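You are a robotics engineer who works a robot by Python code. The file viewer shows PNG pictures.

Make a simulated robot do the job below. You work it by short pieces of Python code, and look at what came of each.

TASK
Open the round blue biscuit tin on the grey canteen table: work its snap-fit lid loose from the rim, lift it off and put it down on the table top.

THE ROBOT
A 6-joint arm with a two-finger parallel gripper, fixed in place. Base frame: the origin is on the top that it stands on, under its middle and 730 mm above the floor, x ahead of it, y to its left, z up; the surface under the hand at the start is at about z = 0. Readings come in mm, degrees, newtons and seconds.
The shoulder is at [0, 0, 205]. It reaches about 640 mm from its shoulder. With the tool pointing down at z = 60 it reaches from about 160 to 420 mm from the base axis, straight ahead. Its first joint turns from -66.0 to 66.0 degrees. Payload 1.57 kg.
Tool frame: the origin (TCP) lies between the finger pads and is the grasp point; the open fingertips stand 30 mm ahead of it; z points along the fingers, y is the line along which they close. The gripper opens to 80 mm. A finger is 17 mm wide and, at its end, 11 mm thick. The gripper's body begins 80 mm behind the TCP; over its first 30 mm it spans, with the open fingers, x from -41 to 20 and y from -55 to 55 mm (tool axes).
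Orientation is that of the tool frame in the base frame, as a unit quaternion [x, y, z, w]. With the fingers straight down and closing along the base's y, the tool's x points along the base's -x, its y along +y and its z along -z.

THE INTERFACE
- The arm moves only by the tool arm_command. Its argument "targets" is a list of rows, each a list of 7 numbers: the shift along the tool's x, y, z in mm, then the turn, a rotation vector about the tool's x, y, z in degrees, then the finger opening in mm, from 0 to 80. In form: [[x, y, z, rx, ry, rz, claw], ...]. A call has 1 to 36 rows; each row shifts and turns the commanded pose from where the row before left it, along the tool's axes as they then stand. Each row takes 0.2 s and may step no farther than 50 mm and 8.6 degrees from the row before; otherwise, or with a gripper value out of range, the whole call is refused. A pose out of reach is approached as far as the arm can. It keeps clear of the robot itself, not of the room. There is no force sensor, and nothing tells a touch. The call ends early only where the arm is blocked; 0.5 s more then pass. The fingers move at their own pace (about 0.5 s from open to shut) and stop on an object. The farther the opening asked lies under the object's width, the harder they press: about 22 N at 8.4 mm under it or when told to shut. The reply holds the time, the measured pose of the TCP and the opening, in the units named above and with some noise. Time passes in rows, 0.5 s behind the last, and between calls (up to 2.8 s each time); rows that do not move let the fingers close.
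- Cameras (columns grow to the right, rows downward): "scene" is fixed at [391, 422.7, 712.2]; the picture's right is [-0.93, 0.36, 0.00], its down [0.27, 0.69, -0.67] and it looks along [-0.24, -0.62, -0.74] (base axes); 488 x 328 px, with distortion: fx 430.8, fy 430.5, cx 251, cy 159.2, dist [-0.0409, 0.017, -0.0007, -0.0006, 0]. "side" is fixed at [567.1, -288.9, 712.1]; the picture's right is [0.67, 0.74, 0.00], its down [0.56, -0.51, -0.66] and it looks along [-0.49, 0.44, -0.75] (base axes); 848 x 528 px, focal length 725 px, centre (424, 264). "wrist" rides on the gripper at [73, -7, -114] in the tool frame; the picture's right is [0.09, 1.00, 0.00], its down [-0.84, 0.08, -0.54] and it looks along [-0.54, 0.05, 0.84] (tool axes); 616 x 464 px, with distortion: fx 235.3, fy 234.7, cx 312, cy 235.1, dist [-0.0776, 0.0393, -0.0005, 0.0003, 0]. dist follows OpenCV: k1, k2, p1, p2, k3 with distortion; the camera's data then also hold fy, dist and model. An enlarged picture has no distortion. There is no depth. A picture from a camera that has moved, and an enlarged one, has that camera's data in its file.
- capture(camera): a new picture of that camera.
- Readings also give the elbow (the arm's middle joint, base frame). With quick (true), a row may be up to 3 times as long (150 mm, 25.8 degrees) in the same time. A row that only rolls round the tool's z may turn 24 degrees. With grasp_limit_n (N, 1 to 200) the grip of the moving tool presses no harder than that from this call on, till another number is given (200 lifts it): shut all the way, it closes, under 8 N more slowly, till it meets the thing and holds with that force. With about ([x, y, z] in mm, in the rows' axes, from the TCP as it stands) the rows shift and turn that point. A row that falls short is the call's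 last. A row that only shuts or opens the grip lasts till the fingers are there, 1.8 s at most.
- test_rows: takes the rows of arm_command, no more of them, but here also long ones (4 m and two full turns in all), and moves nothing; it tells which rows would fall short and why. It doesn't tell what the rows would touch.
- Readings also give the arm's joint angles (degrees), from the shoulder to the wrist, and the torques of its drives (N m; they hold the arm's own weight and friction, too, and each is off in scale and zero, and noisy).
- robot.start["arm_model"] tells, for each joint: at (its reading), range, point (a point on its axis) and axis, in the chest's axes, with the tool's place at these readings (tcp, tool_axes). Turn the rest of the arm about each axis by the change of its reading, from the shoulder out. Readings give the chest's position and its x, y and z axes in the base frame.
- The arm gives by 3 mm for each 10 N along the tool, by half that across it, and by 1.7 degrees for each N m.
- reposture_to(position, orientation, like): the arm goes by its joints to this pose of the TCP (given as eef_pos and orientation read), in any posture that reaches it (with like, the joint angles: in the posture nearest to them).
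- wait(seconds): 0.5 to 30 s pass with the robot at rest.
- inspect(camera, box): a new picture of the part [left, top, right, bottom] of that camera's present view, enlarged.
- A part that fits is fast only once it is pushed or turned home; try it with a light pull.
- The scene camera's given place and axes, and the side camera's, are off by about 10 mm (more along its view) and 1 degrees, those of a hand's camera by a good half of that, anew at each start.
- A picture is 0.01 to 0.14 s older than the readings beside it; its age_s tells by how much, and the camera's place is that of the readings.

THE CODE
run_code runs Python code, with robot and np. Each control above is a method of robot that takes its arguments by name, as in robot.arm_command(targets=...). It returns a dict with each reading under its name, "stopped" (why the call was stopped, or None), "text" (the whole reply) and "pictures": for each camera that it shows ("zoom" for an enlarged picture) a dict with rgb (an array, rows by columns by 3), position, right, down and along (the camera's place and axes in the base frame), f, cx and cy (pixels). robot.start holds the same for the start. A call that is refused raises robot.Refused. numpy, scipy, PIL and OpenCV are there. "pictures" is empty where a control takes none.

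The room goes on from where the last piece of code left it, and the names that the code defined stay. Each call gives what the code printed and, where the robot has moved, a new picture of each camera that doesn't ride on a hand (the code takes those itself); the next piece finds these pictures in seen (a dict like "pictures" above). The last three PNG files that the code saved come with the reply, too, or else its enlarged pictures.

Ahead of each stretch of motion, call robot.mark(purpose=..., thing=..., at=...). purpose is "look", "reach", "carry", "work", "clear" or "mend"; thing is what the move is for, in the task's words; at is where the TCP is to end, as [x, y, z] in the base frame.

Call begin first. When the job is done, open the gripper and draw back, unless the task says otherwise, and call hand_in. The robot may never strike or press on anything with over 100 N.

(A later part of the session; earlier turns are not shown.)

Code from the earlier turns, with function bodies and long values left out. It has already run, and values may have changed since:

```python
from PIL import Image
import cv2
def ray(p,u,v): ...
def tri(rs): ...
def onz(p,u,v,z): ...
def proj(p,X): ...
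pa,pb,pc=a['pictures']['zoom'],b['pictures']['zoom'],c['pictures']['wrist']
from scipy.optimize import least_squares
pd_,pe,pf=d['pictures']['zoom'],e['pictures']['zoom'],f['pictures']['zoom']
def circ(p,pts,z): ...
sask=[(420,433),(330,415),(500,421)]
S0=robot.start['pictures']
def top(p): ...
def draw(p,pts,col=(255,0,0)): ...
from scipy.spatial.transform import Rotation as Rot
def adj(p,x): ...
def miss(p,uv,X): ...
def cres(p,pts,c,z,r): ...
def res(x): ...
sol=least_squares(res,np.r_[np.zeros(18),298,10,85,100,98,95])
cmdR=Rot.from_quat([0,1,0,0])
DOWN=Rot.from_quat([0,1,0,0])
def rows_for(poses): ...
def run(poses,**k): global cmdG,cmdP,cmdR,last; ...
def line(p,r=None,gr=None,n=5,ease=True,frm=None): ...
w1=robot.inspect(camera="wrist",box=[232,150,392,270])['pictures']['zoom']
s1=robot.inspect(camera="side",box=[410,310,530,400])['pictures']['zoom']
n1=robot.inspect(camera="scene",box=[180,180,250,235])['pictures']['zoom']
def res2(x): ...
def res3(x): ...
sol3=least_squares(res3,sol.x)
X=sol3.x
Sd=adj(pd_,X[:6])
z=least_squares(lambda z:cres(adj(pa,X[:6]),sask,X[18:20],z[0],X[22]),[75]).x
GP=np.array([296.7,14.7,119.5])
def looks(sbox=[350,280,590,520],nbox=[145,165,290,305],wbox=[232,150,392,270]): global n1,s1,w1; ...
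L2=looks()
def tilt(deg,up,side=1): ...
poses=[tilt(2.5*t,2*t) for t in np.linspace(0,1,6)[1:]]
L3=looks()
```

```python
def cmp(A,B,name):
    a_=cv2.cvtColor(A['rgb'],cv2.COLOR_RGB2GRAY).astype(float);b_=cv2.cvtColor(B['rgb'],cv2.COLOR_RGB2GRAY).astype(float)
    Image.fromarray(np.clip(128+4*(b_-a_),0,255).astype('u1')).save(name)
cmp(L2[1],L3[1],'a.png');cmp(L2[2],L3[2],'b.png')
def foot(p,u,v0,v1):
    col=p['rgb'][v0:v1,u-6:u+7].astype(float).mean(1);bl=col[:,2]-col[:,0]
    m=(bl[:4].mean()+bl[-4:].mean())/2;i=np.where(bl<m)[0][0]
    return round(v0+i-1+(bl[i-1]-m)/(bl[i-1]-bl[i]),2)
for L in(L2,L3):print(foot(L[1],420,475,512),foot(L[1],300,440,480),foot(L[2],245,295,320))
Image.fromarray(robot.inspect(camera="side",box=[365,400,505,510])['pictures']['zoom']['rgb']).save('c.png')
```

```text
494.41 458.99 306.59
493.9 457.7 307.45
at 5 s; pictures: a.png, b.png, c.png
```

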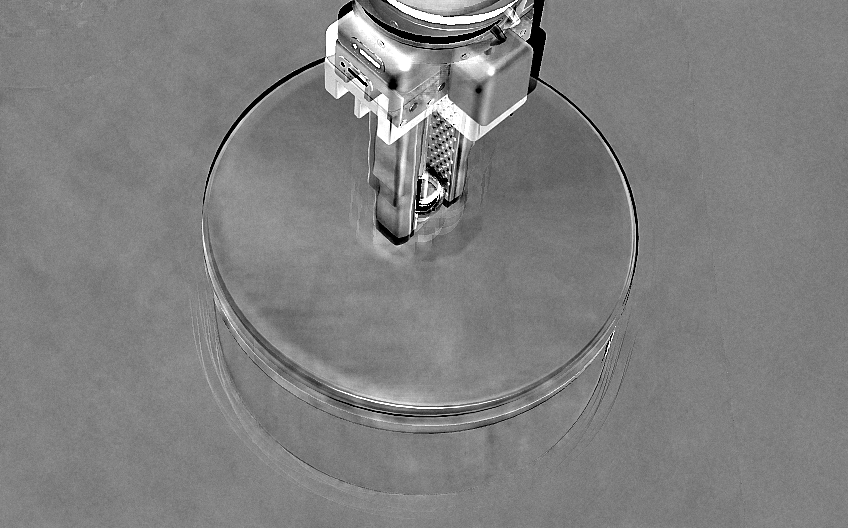

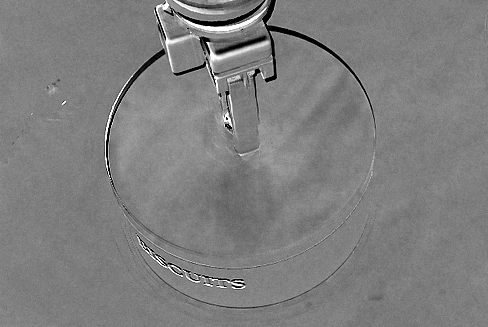

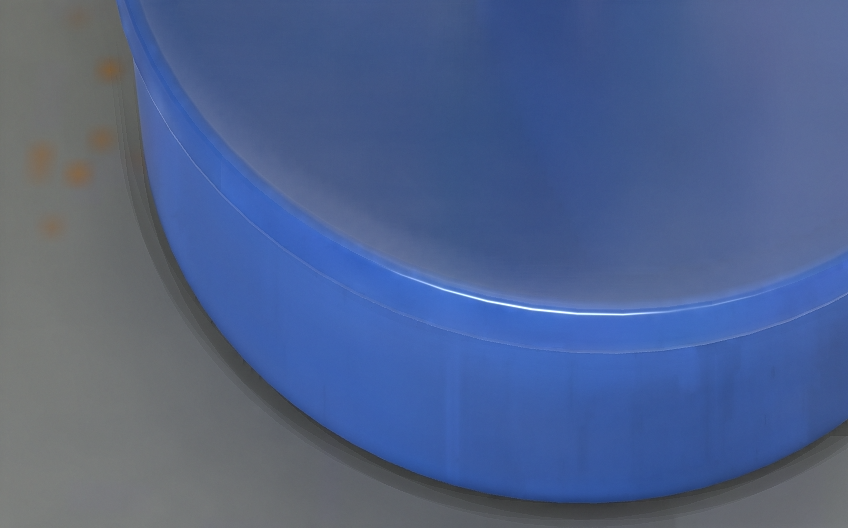

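```python
def rock(deg,rise):
    c0=np.array([296.7,14.7,80.]);R=Rot.from_rotvec([np.radians(deg),0,0])
    return (c0+R.apply(GP-c0)+[0,0,rise],R*DOWN,0)
poses=[rock(-1.7,7.8),rock(-0.8,9.5),rock(0.1,11.3),rock(0.9,13),rock(1.5,15)]
robot.mark(purpose="work",thing="snap-fit lid of the biscuit tin",at=poses[-1][0].round(1).tolist())
r4=run(poses)
L4=looks()
print(foot(L4[1],420,475,512),foot(L4[1],300,440,480),foot(L4[2],245,295,320))
```

```text
clock: 6.7
eef_pos: [296.4, 13.7, 135.5]
orientation: [0.0, 1.0, 0.013, 0.001]
opening: 19.6
joint angles: [-9.3, 22.4, 0.0, 91.2, 1.6, 66.1, 8.7]
joint torques: [-0.14, -4.32, -0.17, -2.75, -0.3, 0.11, 0.01]
elbow: [108.2, 17.6, 405.2]
joints allow a turn about the tool's z of: [160.0, -180.0]
chest position: [0.3, -1.1, 204.2]
chest axes: [[1.0, 0.0, 0.0], [0.0, 1.0, 0.0], [0.0, 0.0, 1.0]]
493.91 457.67 307.47
at 7 s; pictures: scene, side, a.png, b.png, c.png
```

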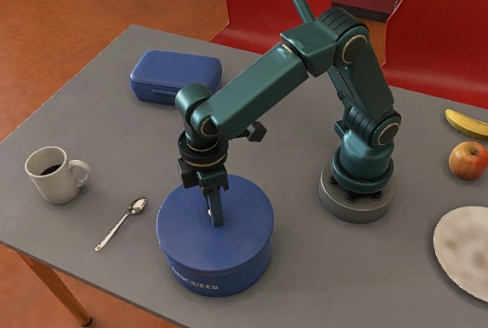

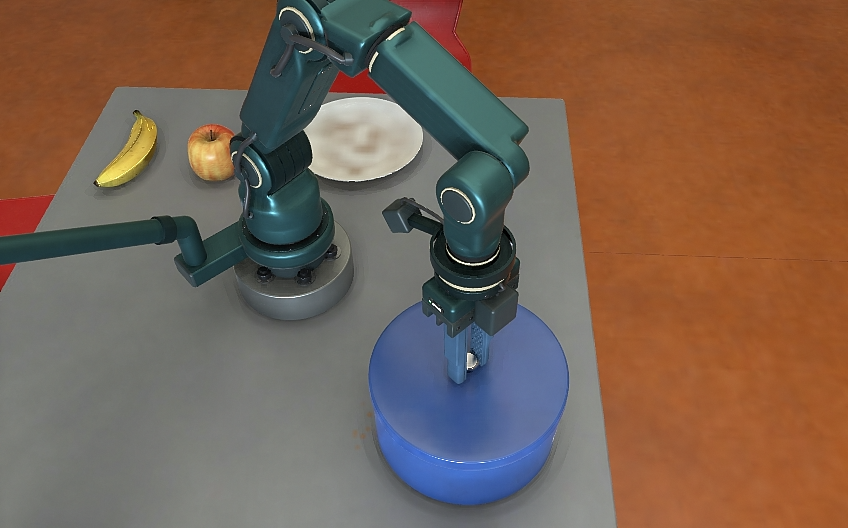

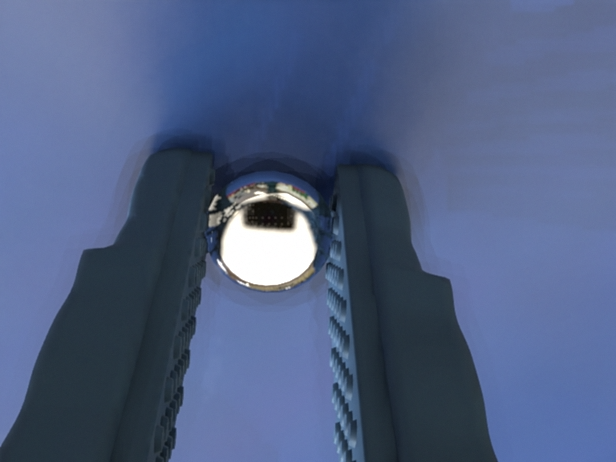

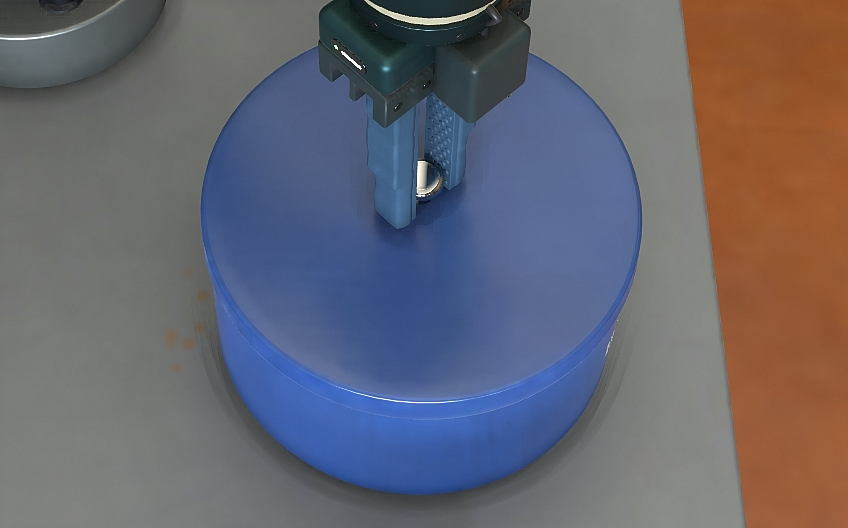

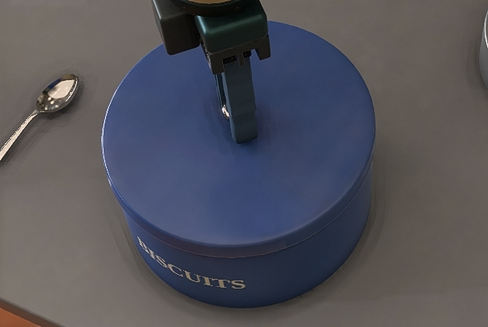

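```python
from scipy.interpolate import PchipInterpolator
A_=np.array([296.7,14.7]);B_=np.array([215.,-220.])
zs=[142,154,166,173,176,176,174,168,154,132,108,87,71,61,55,52,50.2]
fr=[0,0,.02,.09,.21,.37,.54,.70,.84,.94,.99,1,1,1,1,1,1]
poses=[]
for i,(z,s) in enumerate(zip(zs,fr)):
    tl=[0.8,0.2][i] if i<2 else 0
    xy=A_+(B_-A_)*s+np.array([0,-40*np.radians(tl)])
    poses.append((np.r_[xy,z],Rot.from_rotvec([0,0,np.radians(-30*s)])*Rot.from_rotvec([np.radians(tl),0,0])*DOWN,0))
for p,_,_ in poses: print(p.round(0), 'gap to tin',round(np.linalg.norm(p[:2]-A_)-195),'skirt above rim',round(p[2]-51-86))
print(robot.test_rows(targets=rows_for(poses))['text'])
```

```text
[297.  14. 142.] gap to tin -194 skirt above rim 5
[297.  15. 154.] gap to tin -195 skirt above rim 17
[295.  10. 166.] gap to tin -190 skirt above rim 29
[289.  -6. 173.] gap to tin -173 skirt above rim 36
[280. -35. 176.] gap to tin -143 skirt above rim 39
[266. -72. 176.] gap to tin -103 skirt above rim 39
[ 253. -112.  174.] gap to tin -61 skirt above rim 37
[ 240. -150.  168.] gap to tin -21 skirt above rim 31
[ 228. -182.  154.] gap to tin 14 skirt above rim 17
[ 220. -206.  132.] gap to tin 39 skirt above rim -5
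[ 216. -218.  108.] gap to tin 51 skirt above rim -29
[ 215. -220.   87.] gap to tin 54 skirt above rim -50
[ 215. -220.   71.] gap to tin 54 skirt above rim -66
[ 215. -220.   61.] gap to tin 54 skirt above rim -76
[ 215. -220.   55.] gap to tin 54 skirt above rim -82
[ 215. -220.   52.] gap to tin 54 skirt above rim -85
[ 215. -220.   50.] gap to tin 54 skirt above rim -87
every row is in reach
at 7 s; pictures: scene, side
```

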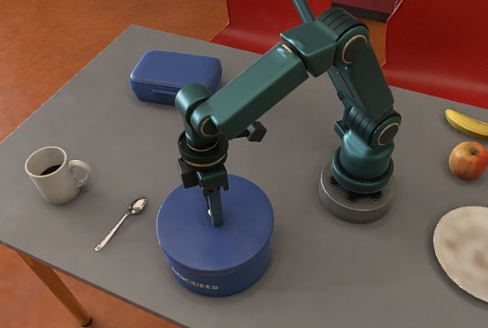

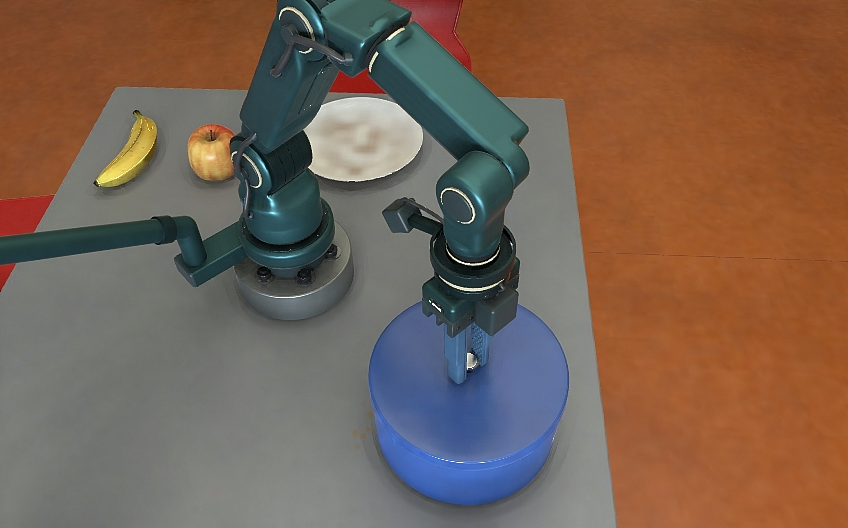

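```python
robot.mark(purpose="carry",thing="lid of the biscuit tin",at=[215,-220,50.2])
r5=run(poses)
L5=looks(sbox=[60,330,380,528],nbox=[110,70,290,200],wbox=[100,40,500,340])
```

```text
clock: 10.6
eef_pos: [216.0, -219.6, 49.1]
orientation: [0.257, 0.966, 0.0, 0.0]
opening: 19.6
joint angles: [38.0, 34.5, 0.0, 98.5, 0.2, 47.0, -8.2]
joint torques: [0.01, -4.84, -0.2, -1.75, -0.3, -0.06, -0.01]
elbow: [117.7, -92.1, 376.0]
joints allow a turn about the tool's z of: [180.0, -160.0]
chest position: [0.3, -1.1, 204.2]
chest axes: [[1.0, 0.0, 0.0], [0.0, 1.0, 0.0], [0.0, 0.0, 1.0]]
at 11 s; pictures: scene, side, a.png, b.png, c.png
```

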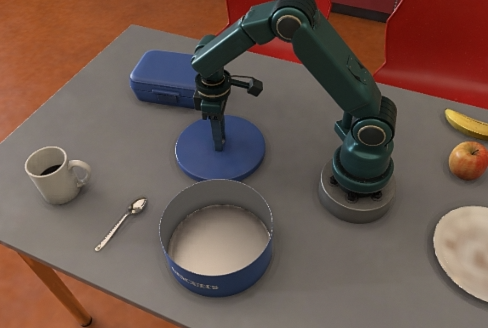

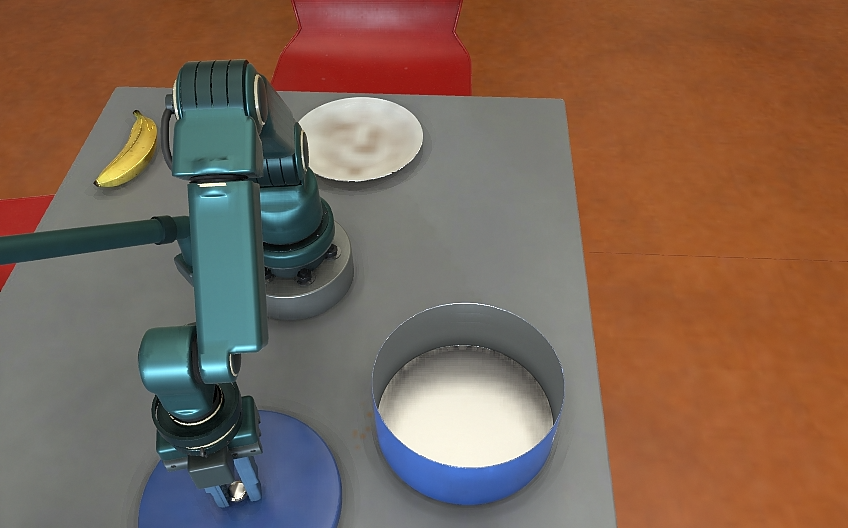

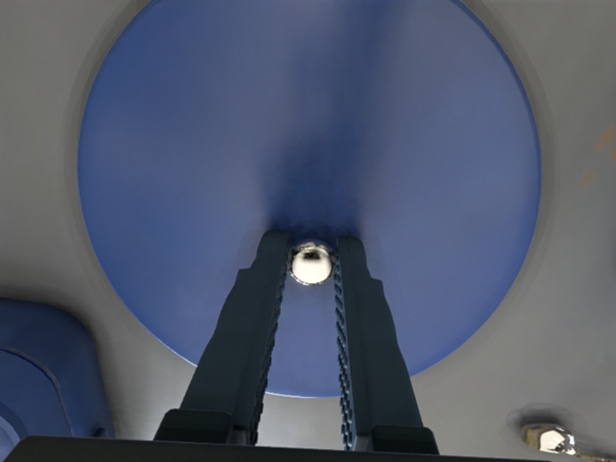

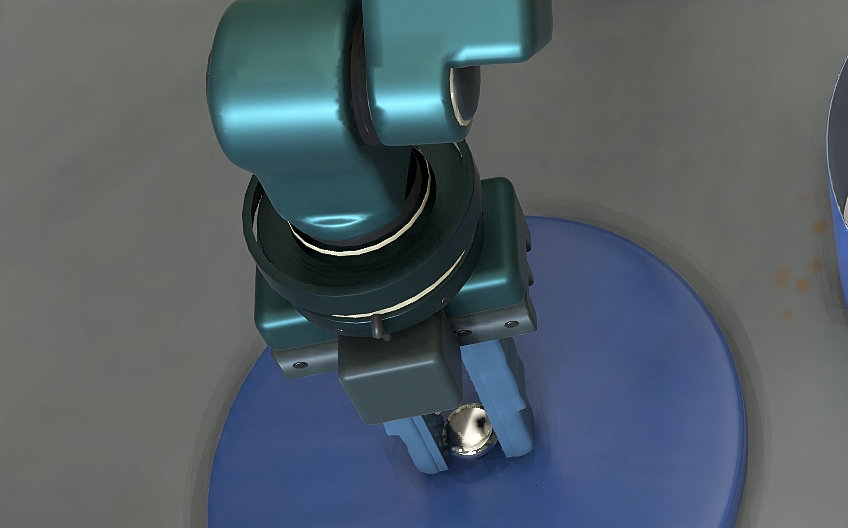

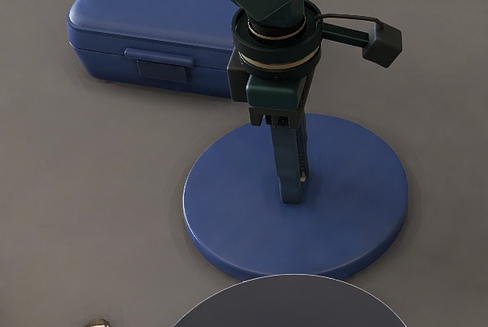

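```python
w=robot.inspect(camera="wrist",box=[232,150,392,270])['pictures']['zoom']
cmp(L4[0],w,'a.png')
n_=robot.inspect(camera="scene",box=[168,130,228,185])['pictures']['zoom'];Image.fromarray(n_['rgb']).save('b.png')
s_=robot.inspect(camera="side",box=[270,400,390,528])['pictures']['zoom'];Image.fromarray(s_['rgb']).save('c.png')
for i in range(4):
    q=robot.capture(camera="wrist");print(q.get('eef_pos'),q.get('joint torques'))
```

```text
None None
None None
None None
None None
at 11 s; pictures: a.png, b.png, c.png
```

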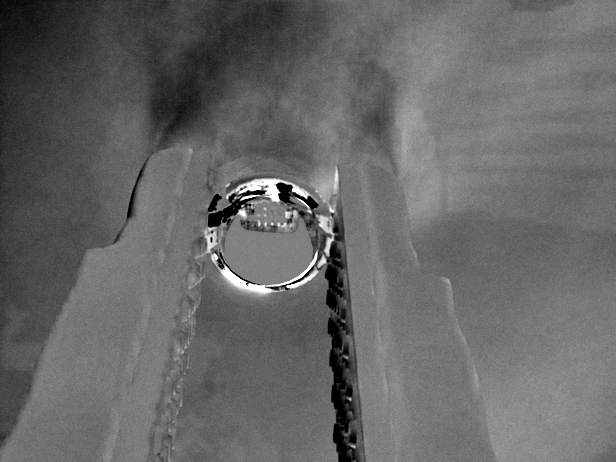

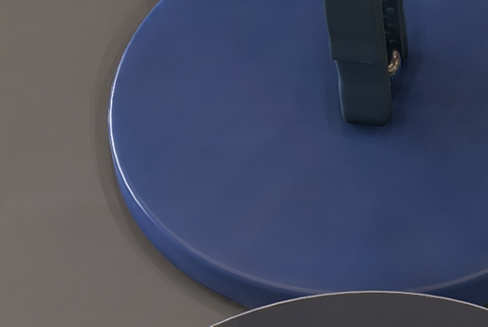

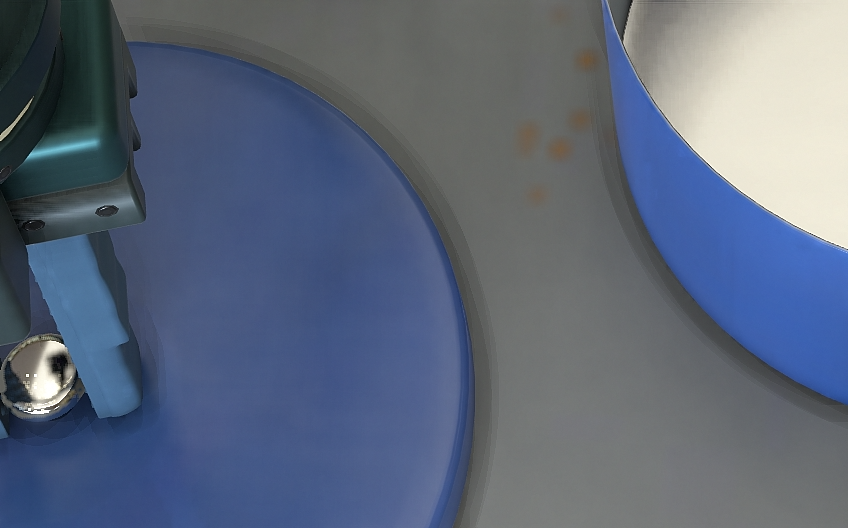

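```python
robot.mark(purpose="carry",thing="lid of the biscuit tin",at=[215,-220,47.2])
r6=run(line([215,-220,47.2],n=2,ease=False))
n2=robot.inspect(camera="scene",box=[168,130,228,185])['pictures']['zoom']
s2=robot.inspect(camera="side",box=[270,400,390,528])['pictures']['zoom']
cmp(n_,n2,'a.png');cmp(s_,s2,'b.png')
```

```text
clock: 11.4
eef_pos: [215.7, -219.8, 47.5]
orientation: [0.257, 0.966, 0.0, 0.0]
opening: 19.6
joint angles: [38.1, 34.8, 0.0, 98.5, 0.1, 46.7, -8.3]
joint torques: [0.33, -4.32, -0.07, -2.01, -0.09, 0.07, -0.07]
elbow: [117.0, -91.6, 378.2]
joints allow a turn about the tool's z of: [180.0, -160.0]
chest position: [0.3, -1.1, 204.2]
chest axes: [[1.0, 0.0, 0.0], [0.0, 1.0, 0.0], [0.0, 0.0, 1.0]]
at 11 s; pictures: scene, side, a.png, b.png
```

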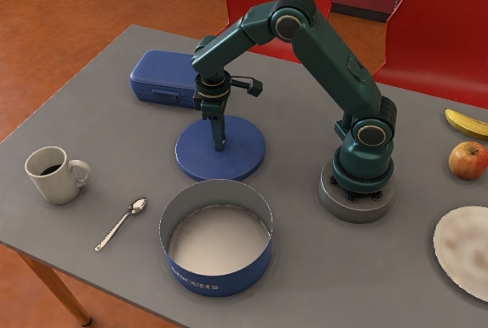

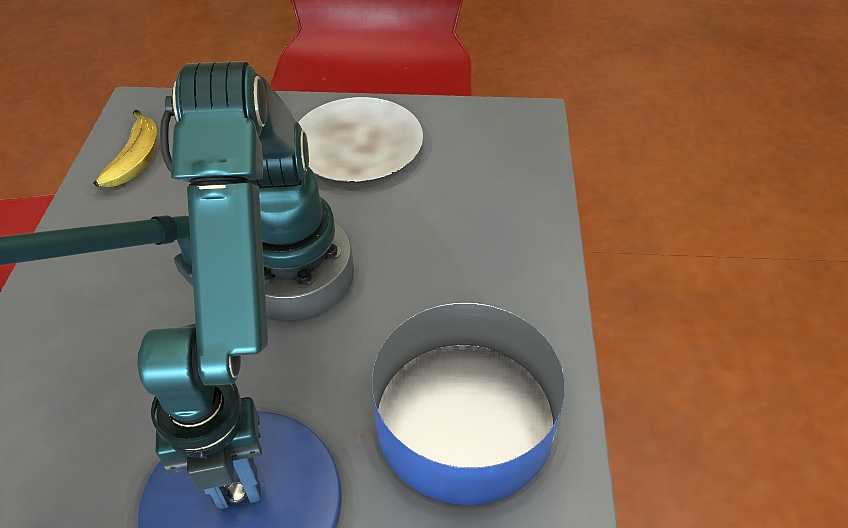

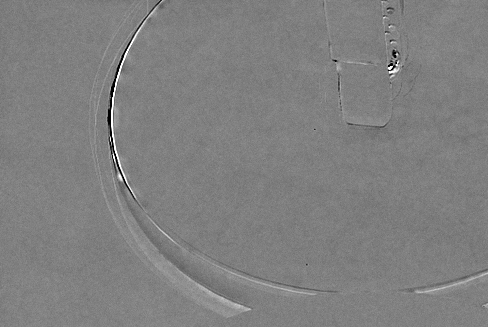

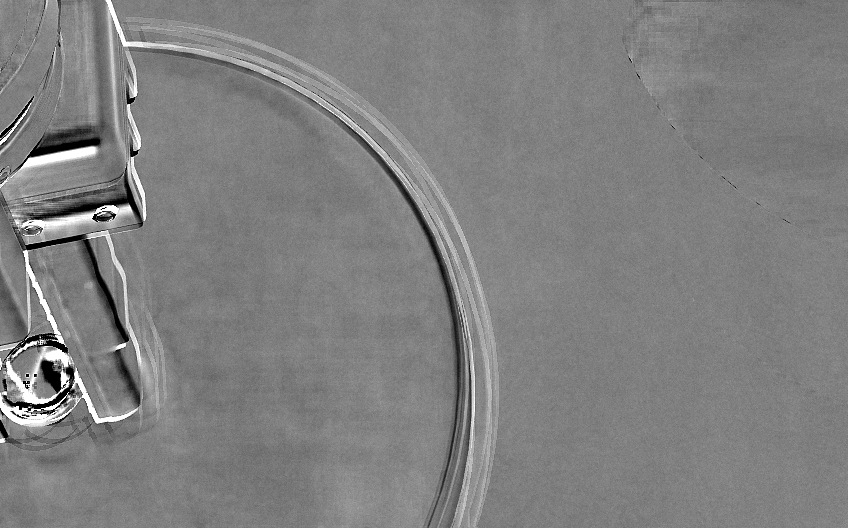

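```python
robot.mark(purpose="carry",thing="lid of the biscuit tin",at=[215,-220,45.2])
r7=run(line([215,-220,45.2],n=1,ease=False))
n3=robot.inspect(camera="scene",box=[168,130,228,185])['pictures']['zoom']
s3=robot.inspect(camera="side",box=[270,400,390,528])['pictures']['zoom']
cmp(n2,n3,'a.png');cmp(s2,s3,'b.png')
```

```text
clock: 12.0
eef_pos: [215.9, -219.6, 47.5]
orientation: [0.257, 0.966, 0.0, 0.0]
opening: 19.6
joint angles: [38.1, 34.8, 0.0, 98.6, 0.1, 46.6, -8.2]
joint torques: [-0.57, -2.63, -0.13, -0.99, 0.24, -0.13, -0.01]
elbow: [117.0, -91.6, 378.2]
joints allow a turn about the tool's z of: [180.0, -160.0]
chest position: [0.3, -1.1, 204.2]
chest axes: [[1.0, 0.0, 0.0], [0.0, 1.0, 0.0], [0.0, 0.0, 1.0]]
at 12 s; pictures: scene, side, a.png, b.png
```

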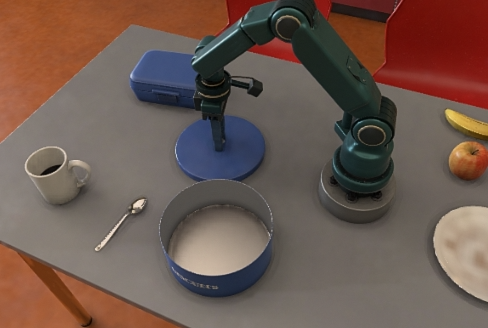

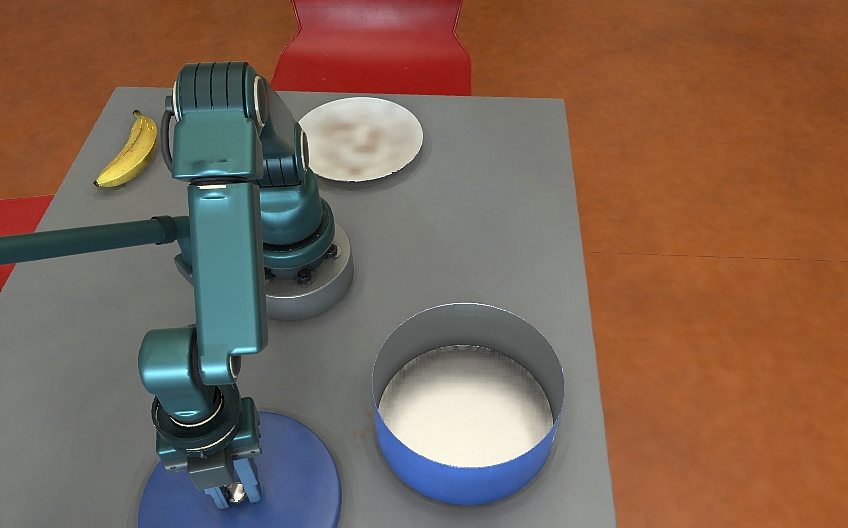

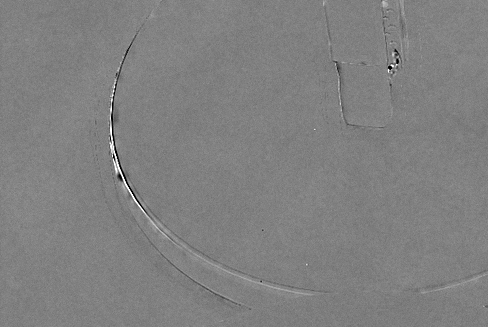

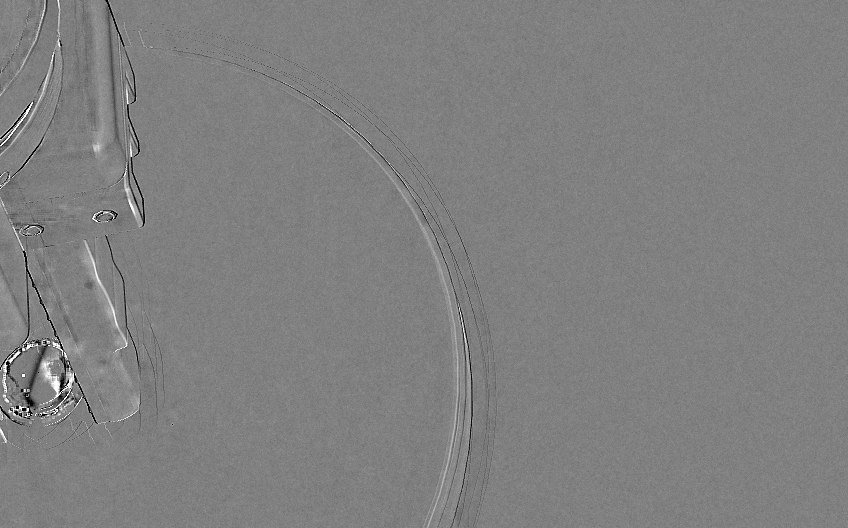

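```python
robot.mark(purpose="clear",thing="lid of the biscuit tin",at=[205,-205,200])
R_=cmdR
poses=[(np.array([215,-220,47.5]),R_,40),(np.array([215,-220,49.]),R_,52)]
for z,s,gr in[(60,0,62),(85,.05,72),(120,.3,80),(158,.65,80),(187,.9,80),(200,1,80)]:
    poses.append((np.array([215-10*s,-220+15*s,z]),R_,gr))
r8=run(poses)
n4=robot.inspect(camera="scene",box=[110,70,330,305])['pictures']['zoom'];Image.fromarray(n4['rgb']).save('a.png')
Image.fromarray(robot.capture(camera="wrist")['pictures']['wrist']['rgb']).save('b.png')
cmp(S0['scene'],r8['pictures']['scene'] if 'scene' in r8['pictures'] else robot.capture(camera='scene')['pictures']['scene'],'c.png')
sf=robot.inspect(camera="side",box=[350,280,590,520])['pictures']['zoom'];print(foot(sf,420,475,512))
```

```text
clock: 12.7
eef_pos: [216.0, -219.4, 47.5]
orientation: [0.257, 0.966, 0.0, 0.0]
opening: 51.6
joint angles: [38.0, 34.8, 0.0, 98.6, 0.0, 46.7, -8.0]
joint torques: [-0.02, -4.78, -0.23, -1.63, -0.26, 0.03, -0.03]
elbow: [115.8, -90.2, 377.3]
joints allow a turn about the tool's z of: [180.0, -160.0]
chest position: [0.3, -1.1, 204.2]
chest axes: [[1.0, 0.0, 0.0], [0.0, 1.0, 0.0], [0.0, 0.0, 1.0]]
stopped in row 2: the arm was blocked; the commanded pose is now the measured one
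493.88
at 13 s; pictures: scene, side, a.png, b.png, c.png
```

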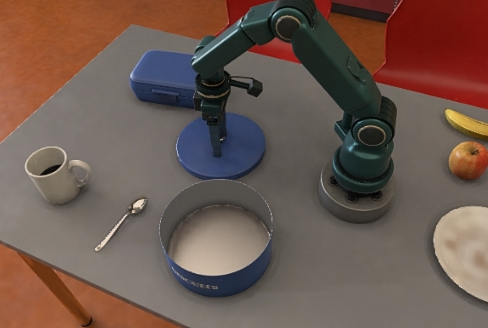

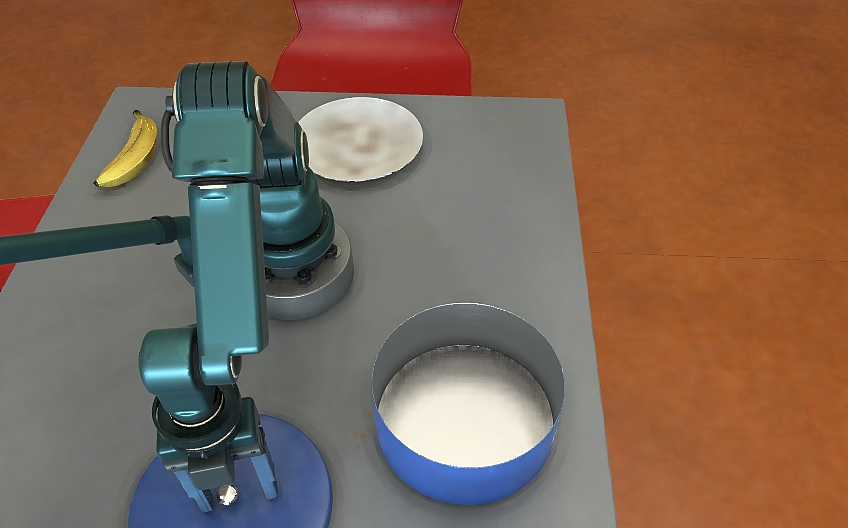

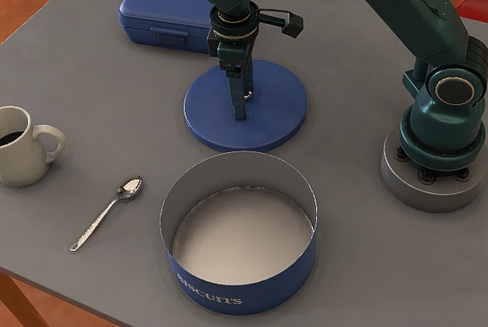

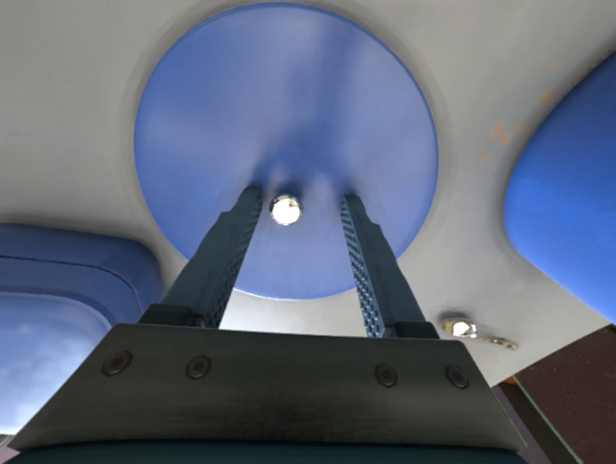

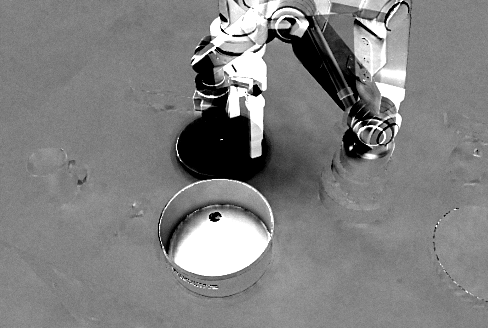

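```python
cmdP=np.array(r8['eef_pos']);cmdR=Rot.from_quat(r8['orientation']);cmdG=52
P0=cmdP.copy()
robot.mark(purpose="clear",thing="lid of the biscuit tin",at=[206,-205,200])
poses=[(np.array([P0[0]-10*s,P0[1]+15*s,z]),cmdR,gr) for z,s,gr in[(56,0,52),(76,0,52),(110,.2,62),(150,.6,74),(184,.9,80),(200,1,80)]]
r9=run(poses)
n4=robot.inspect(camera="scene",box=[110,70,330,305])['pictures']['zoom'];Image.fromarray(n4['rgb']).save('a.png')
Image.fromarray(robot.capture(camera="wrist")['pictures']['wrist']['rgb']).save('b.png')
cmp(S0['scene'],robot.capture(camera='scene')['pictures']['scene'],'c.png')
sf=robot.inspect(camera="side",box=[350,280,590,520])['pictures']['zoom'];print(foot(sf,420,475,512))
```

```text
clock: 14.5
eef_pos: [205.5, -204.3, 199.4]
orientation: [0.257, 0.966, -0.001, 0.0]
opening: 80.0
joint angles: [36.9, 18.0, 0.0, 78.9, 0.0, 83.0, -7.0]
joint torques: [-0.17, -3.95, -0.13, -2.59, -0.37, 0.1, 0.04]
elbow: [72.6, -58.1, 412.4]
joints allow a turn about the tool's z of: [180.0, -160.0]
chest position: [0.3, -1.1, 204.2]
chest axes: [[1.0, 0.0, 0.0], [0.0, 1.0, 0.0], [0.0, 0.0, 1.0]]
493.9
at 14 s; pictures: scene, side, a.png, b.png, c.png
```

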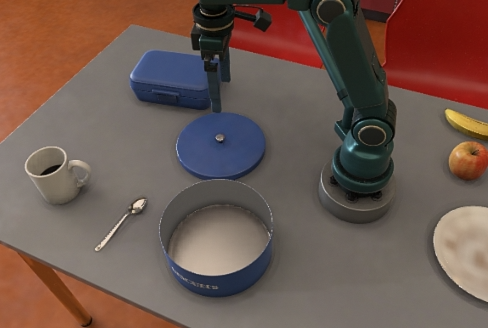

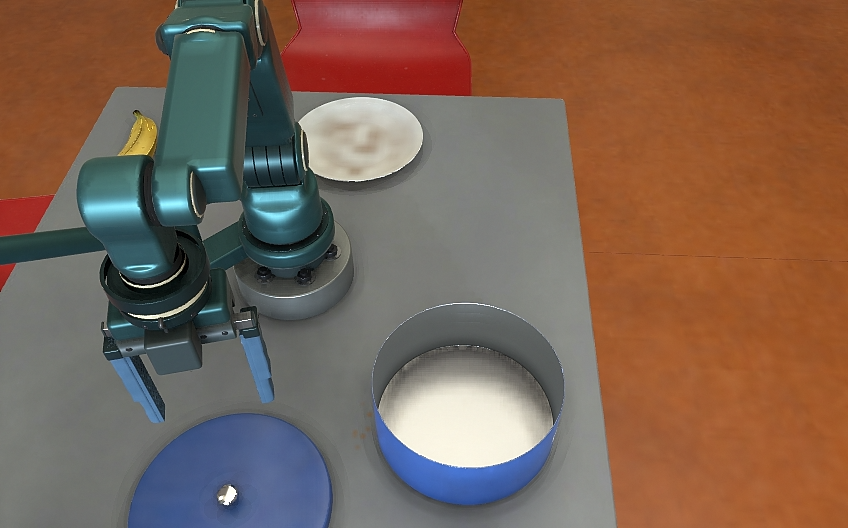

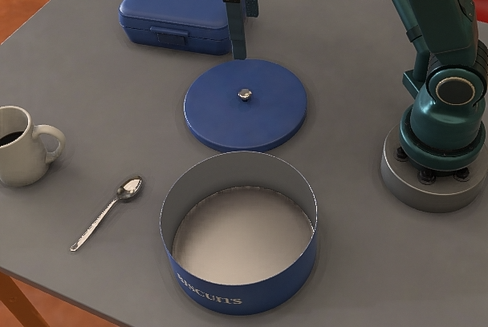

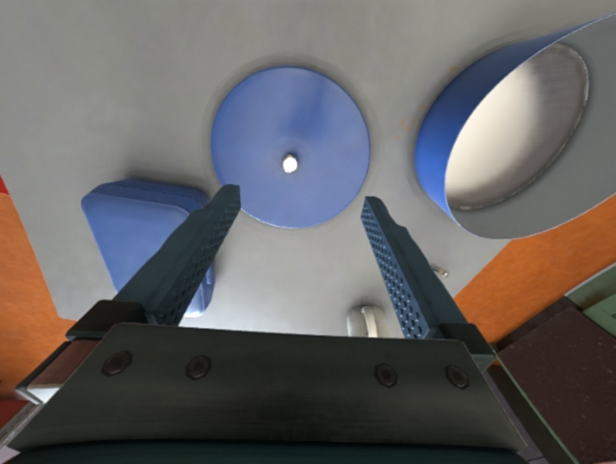

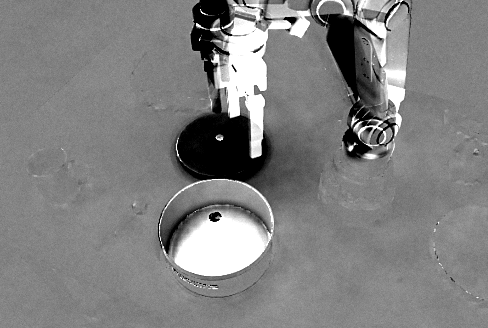

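Request:
hand_in()

```text
Handed in.
```

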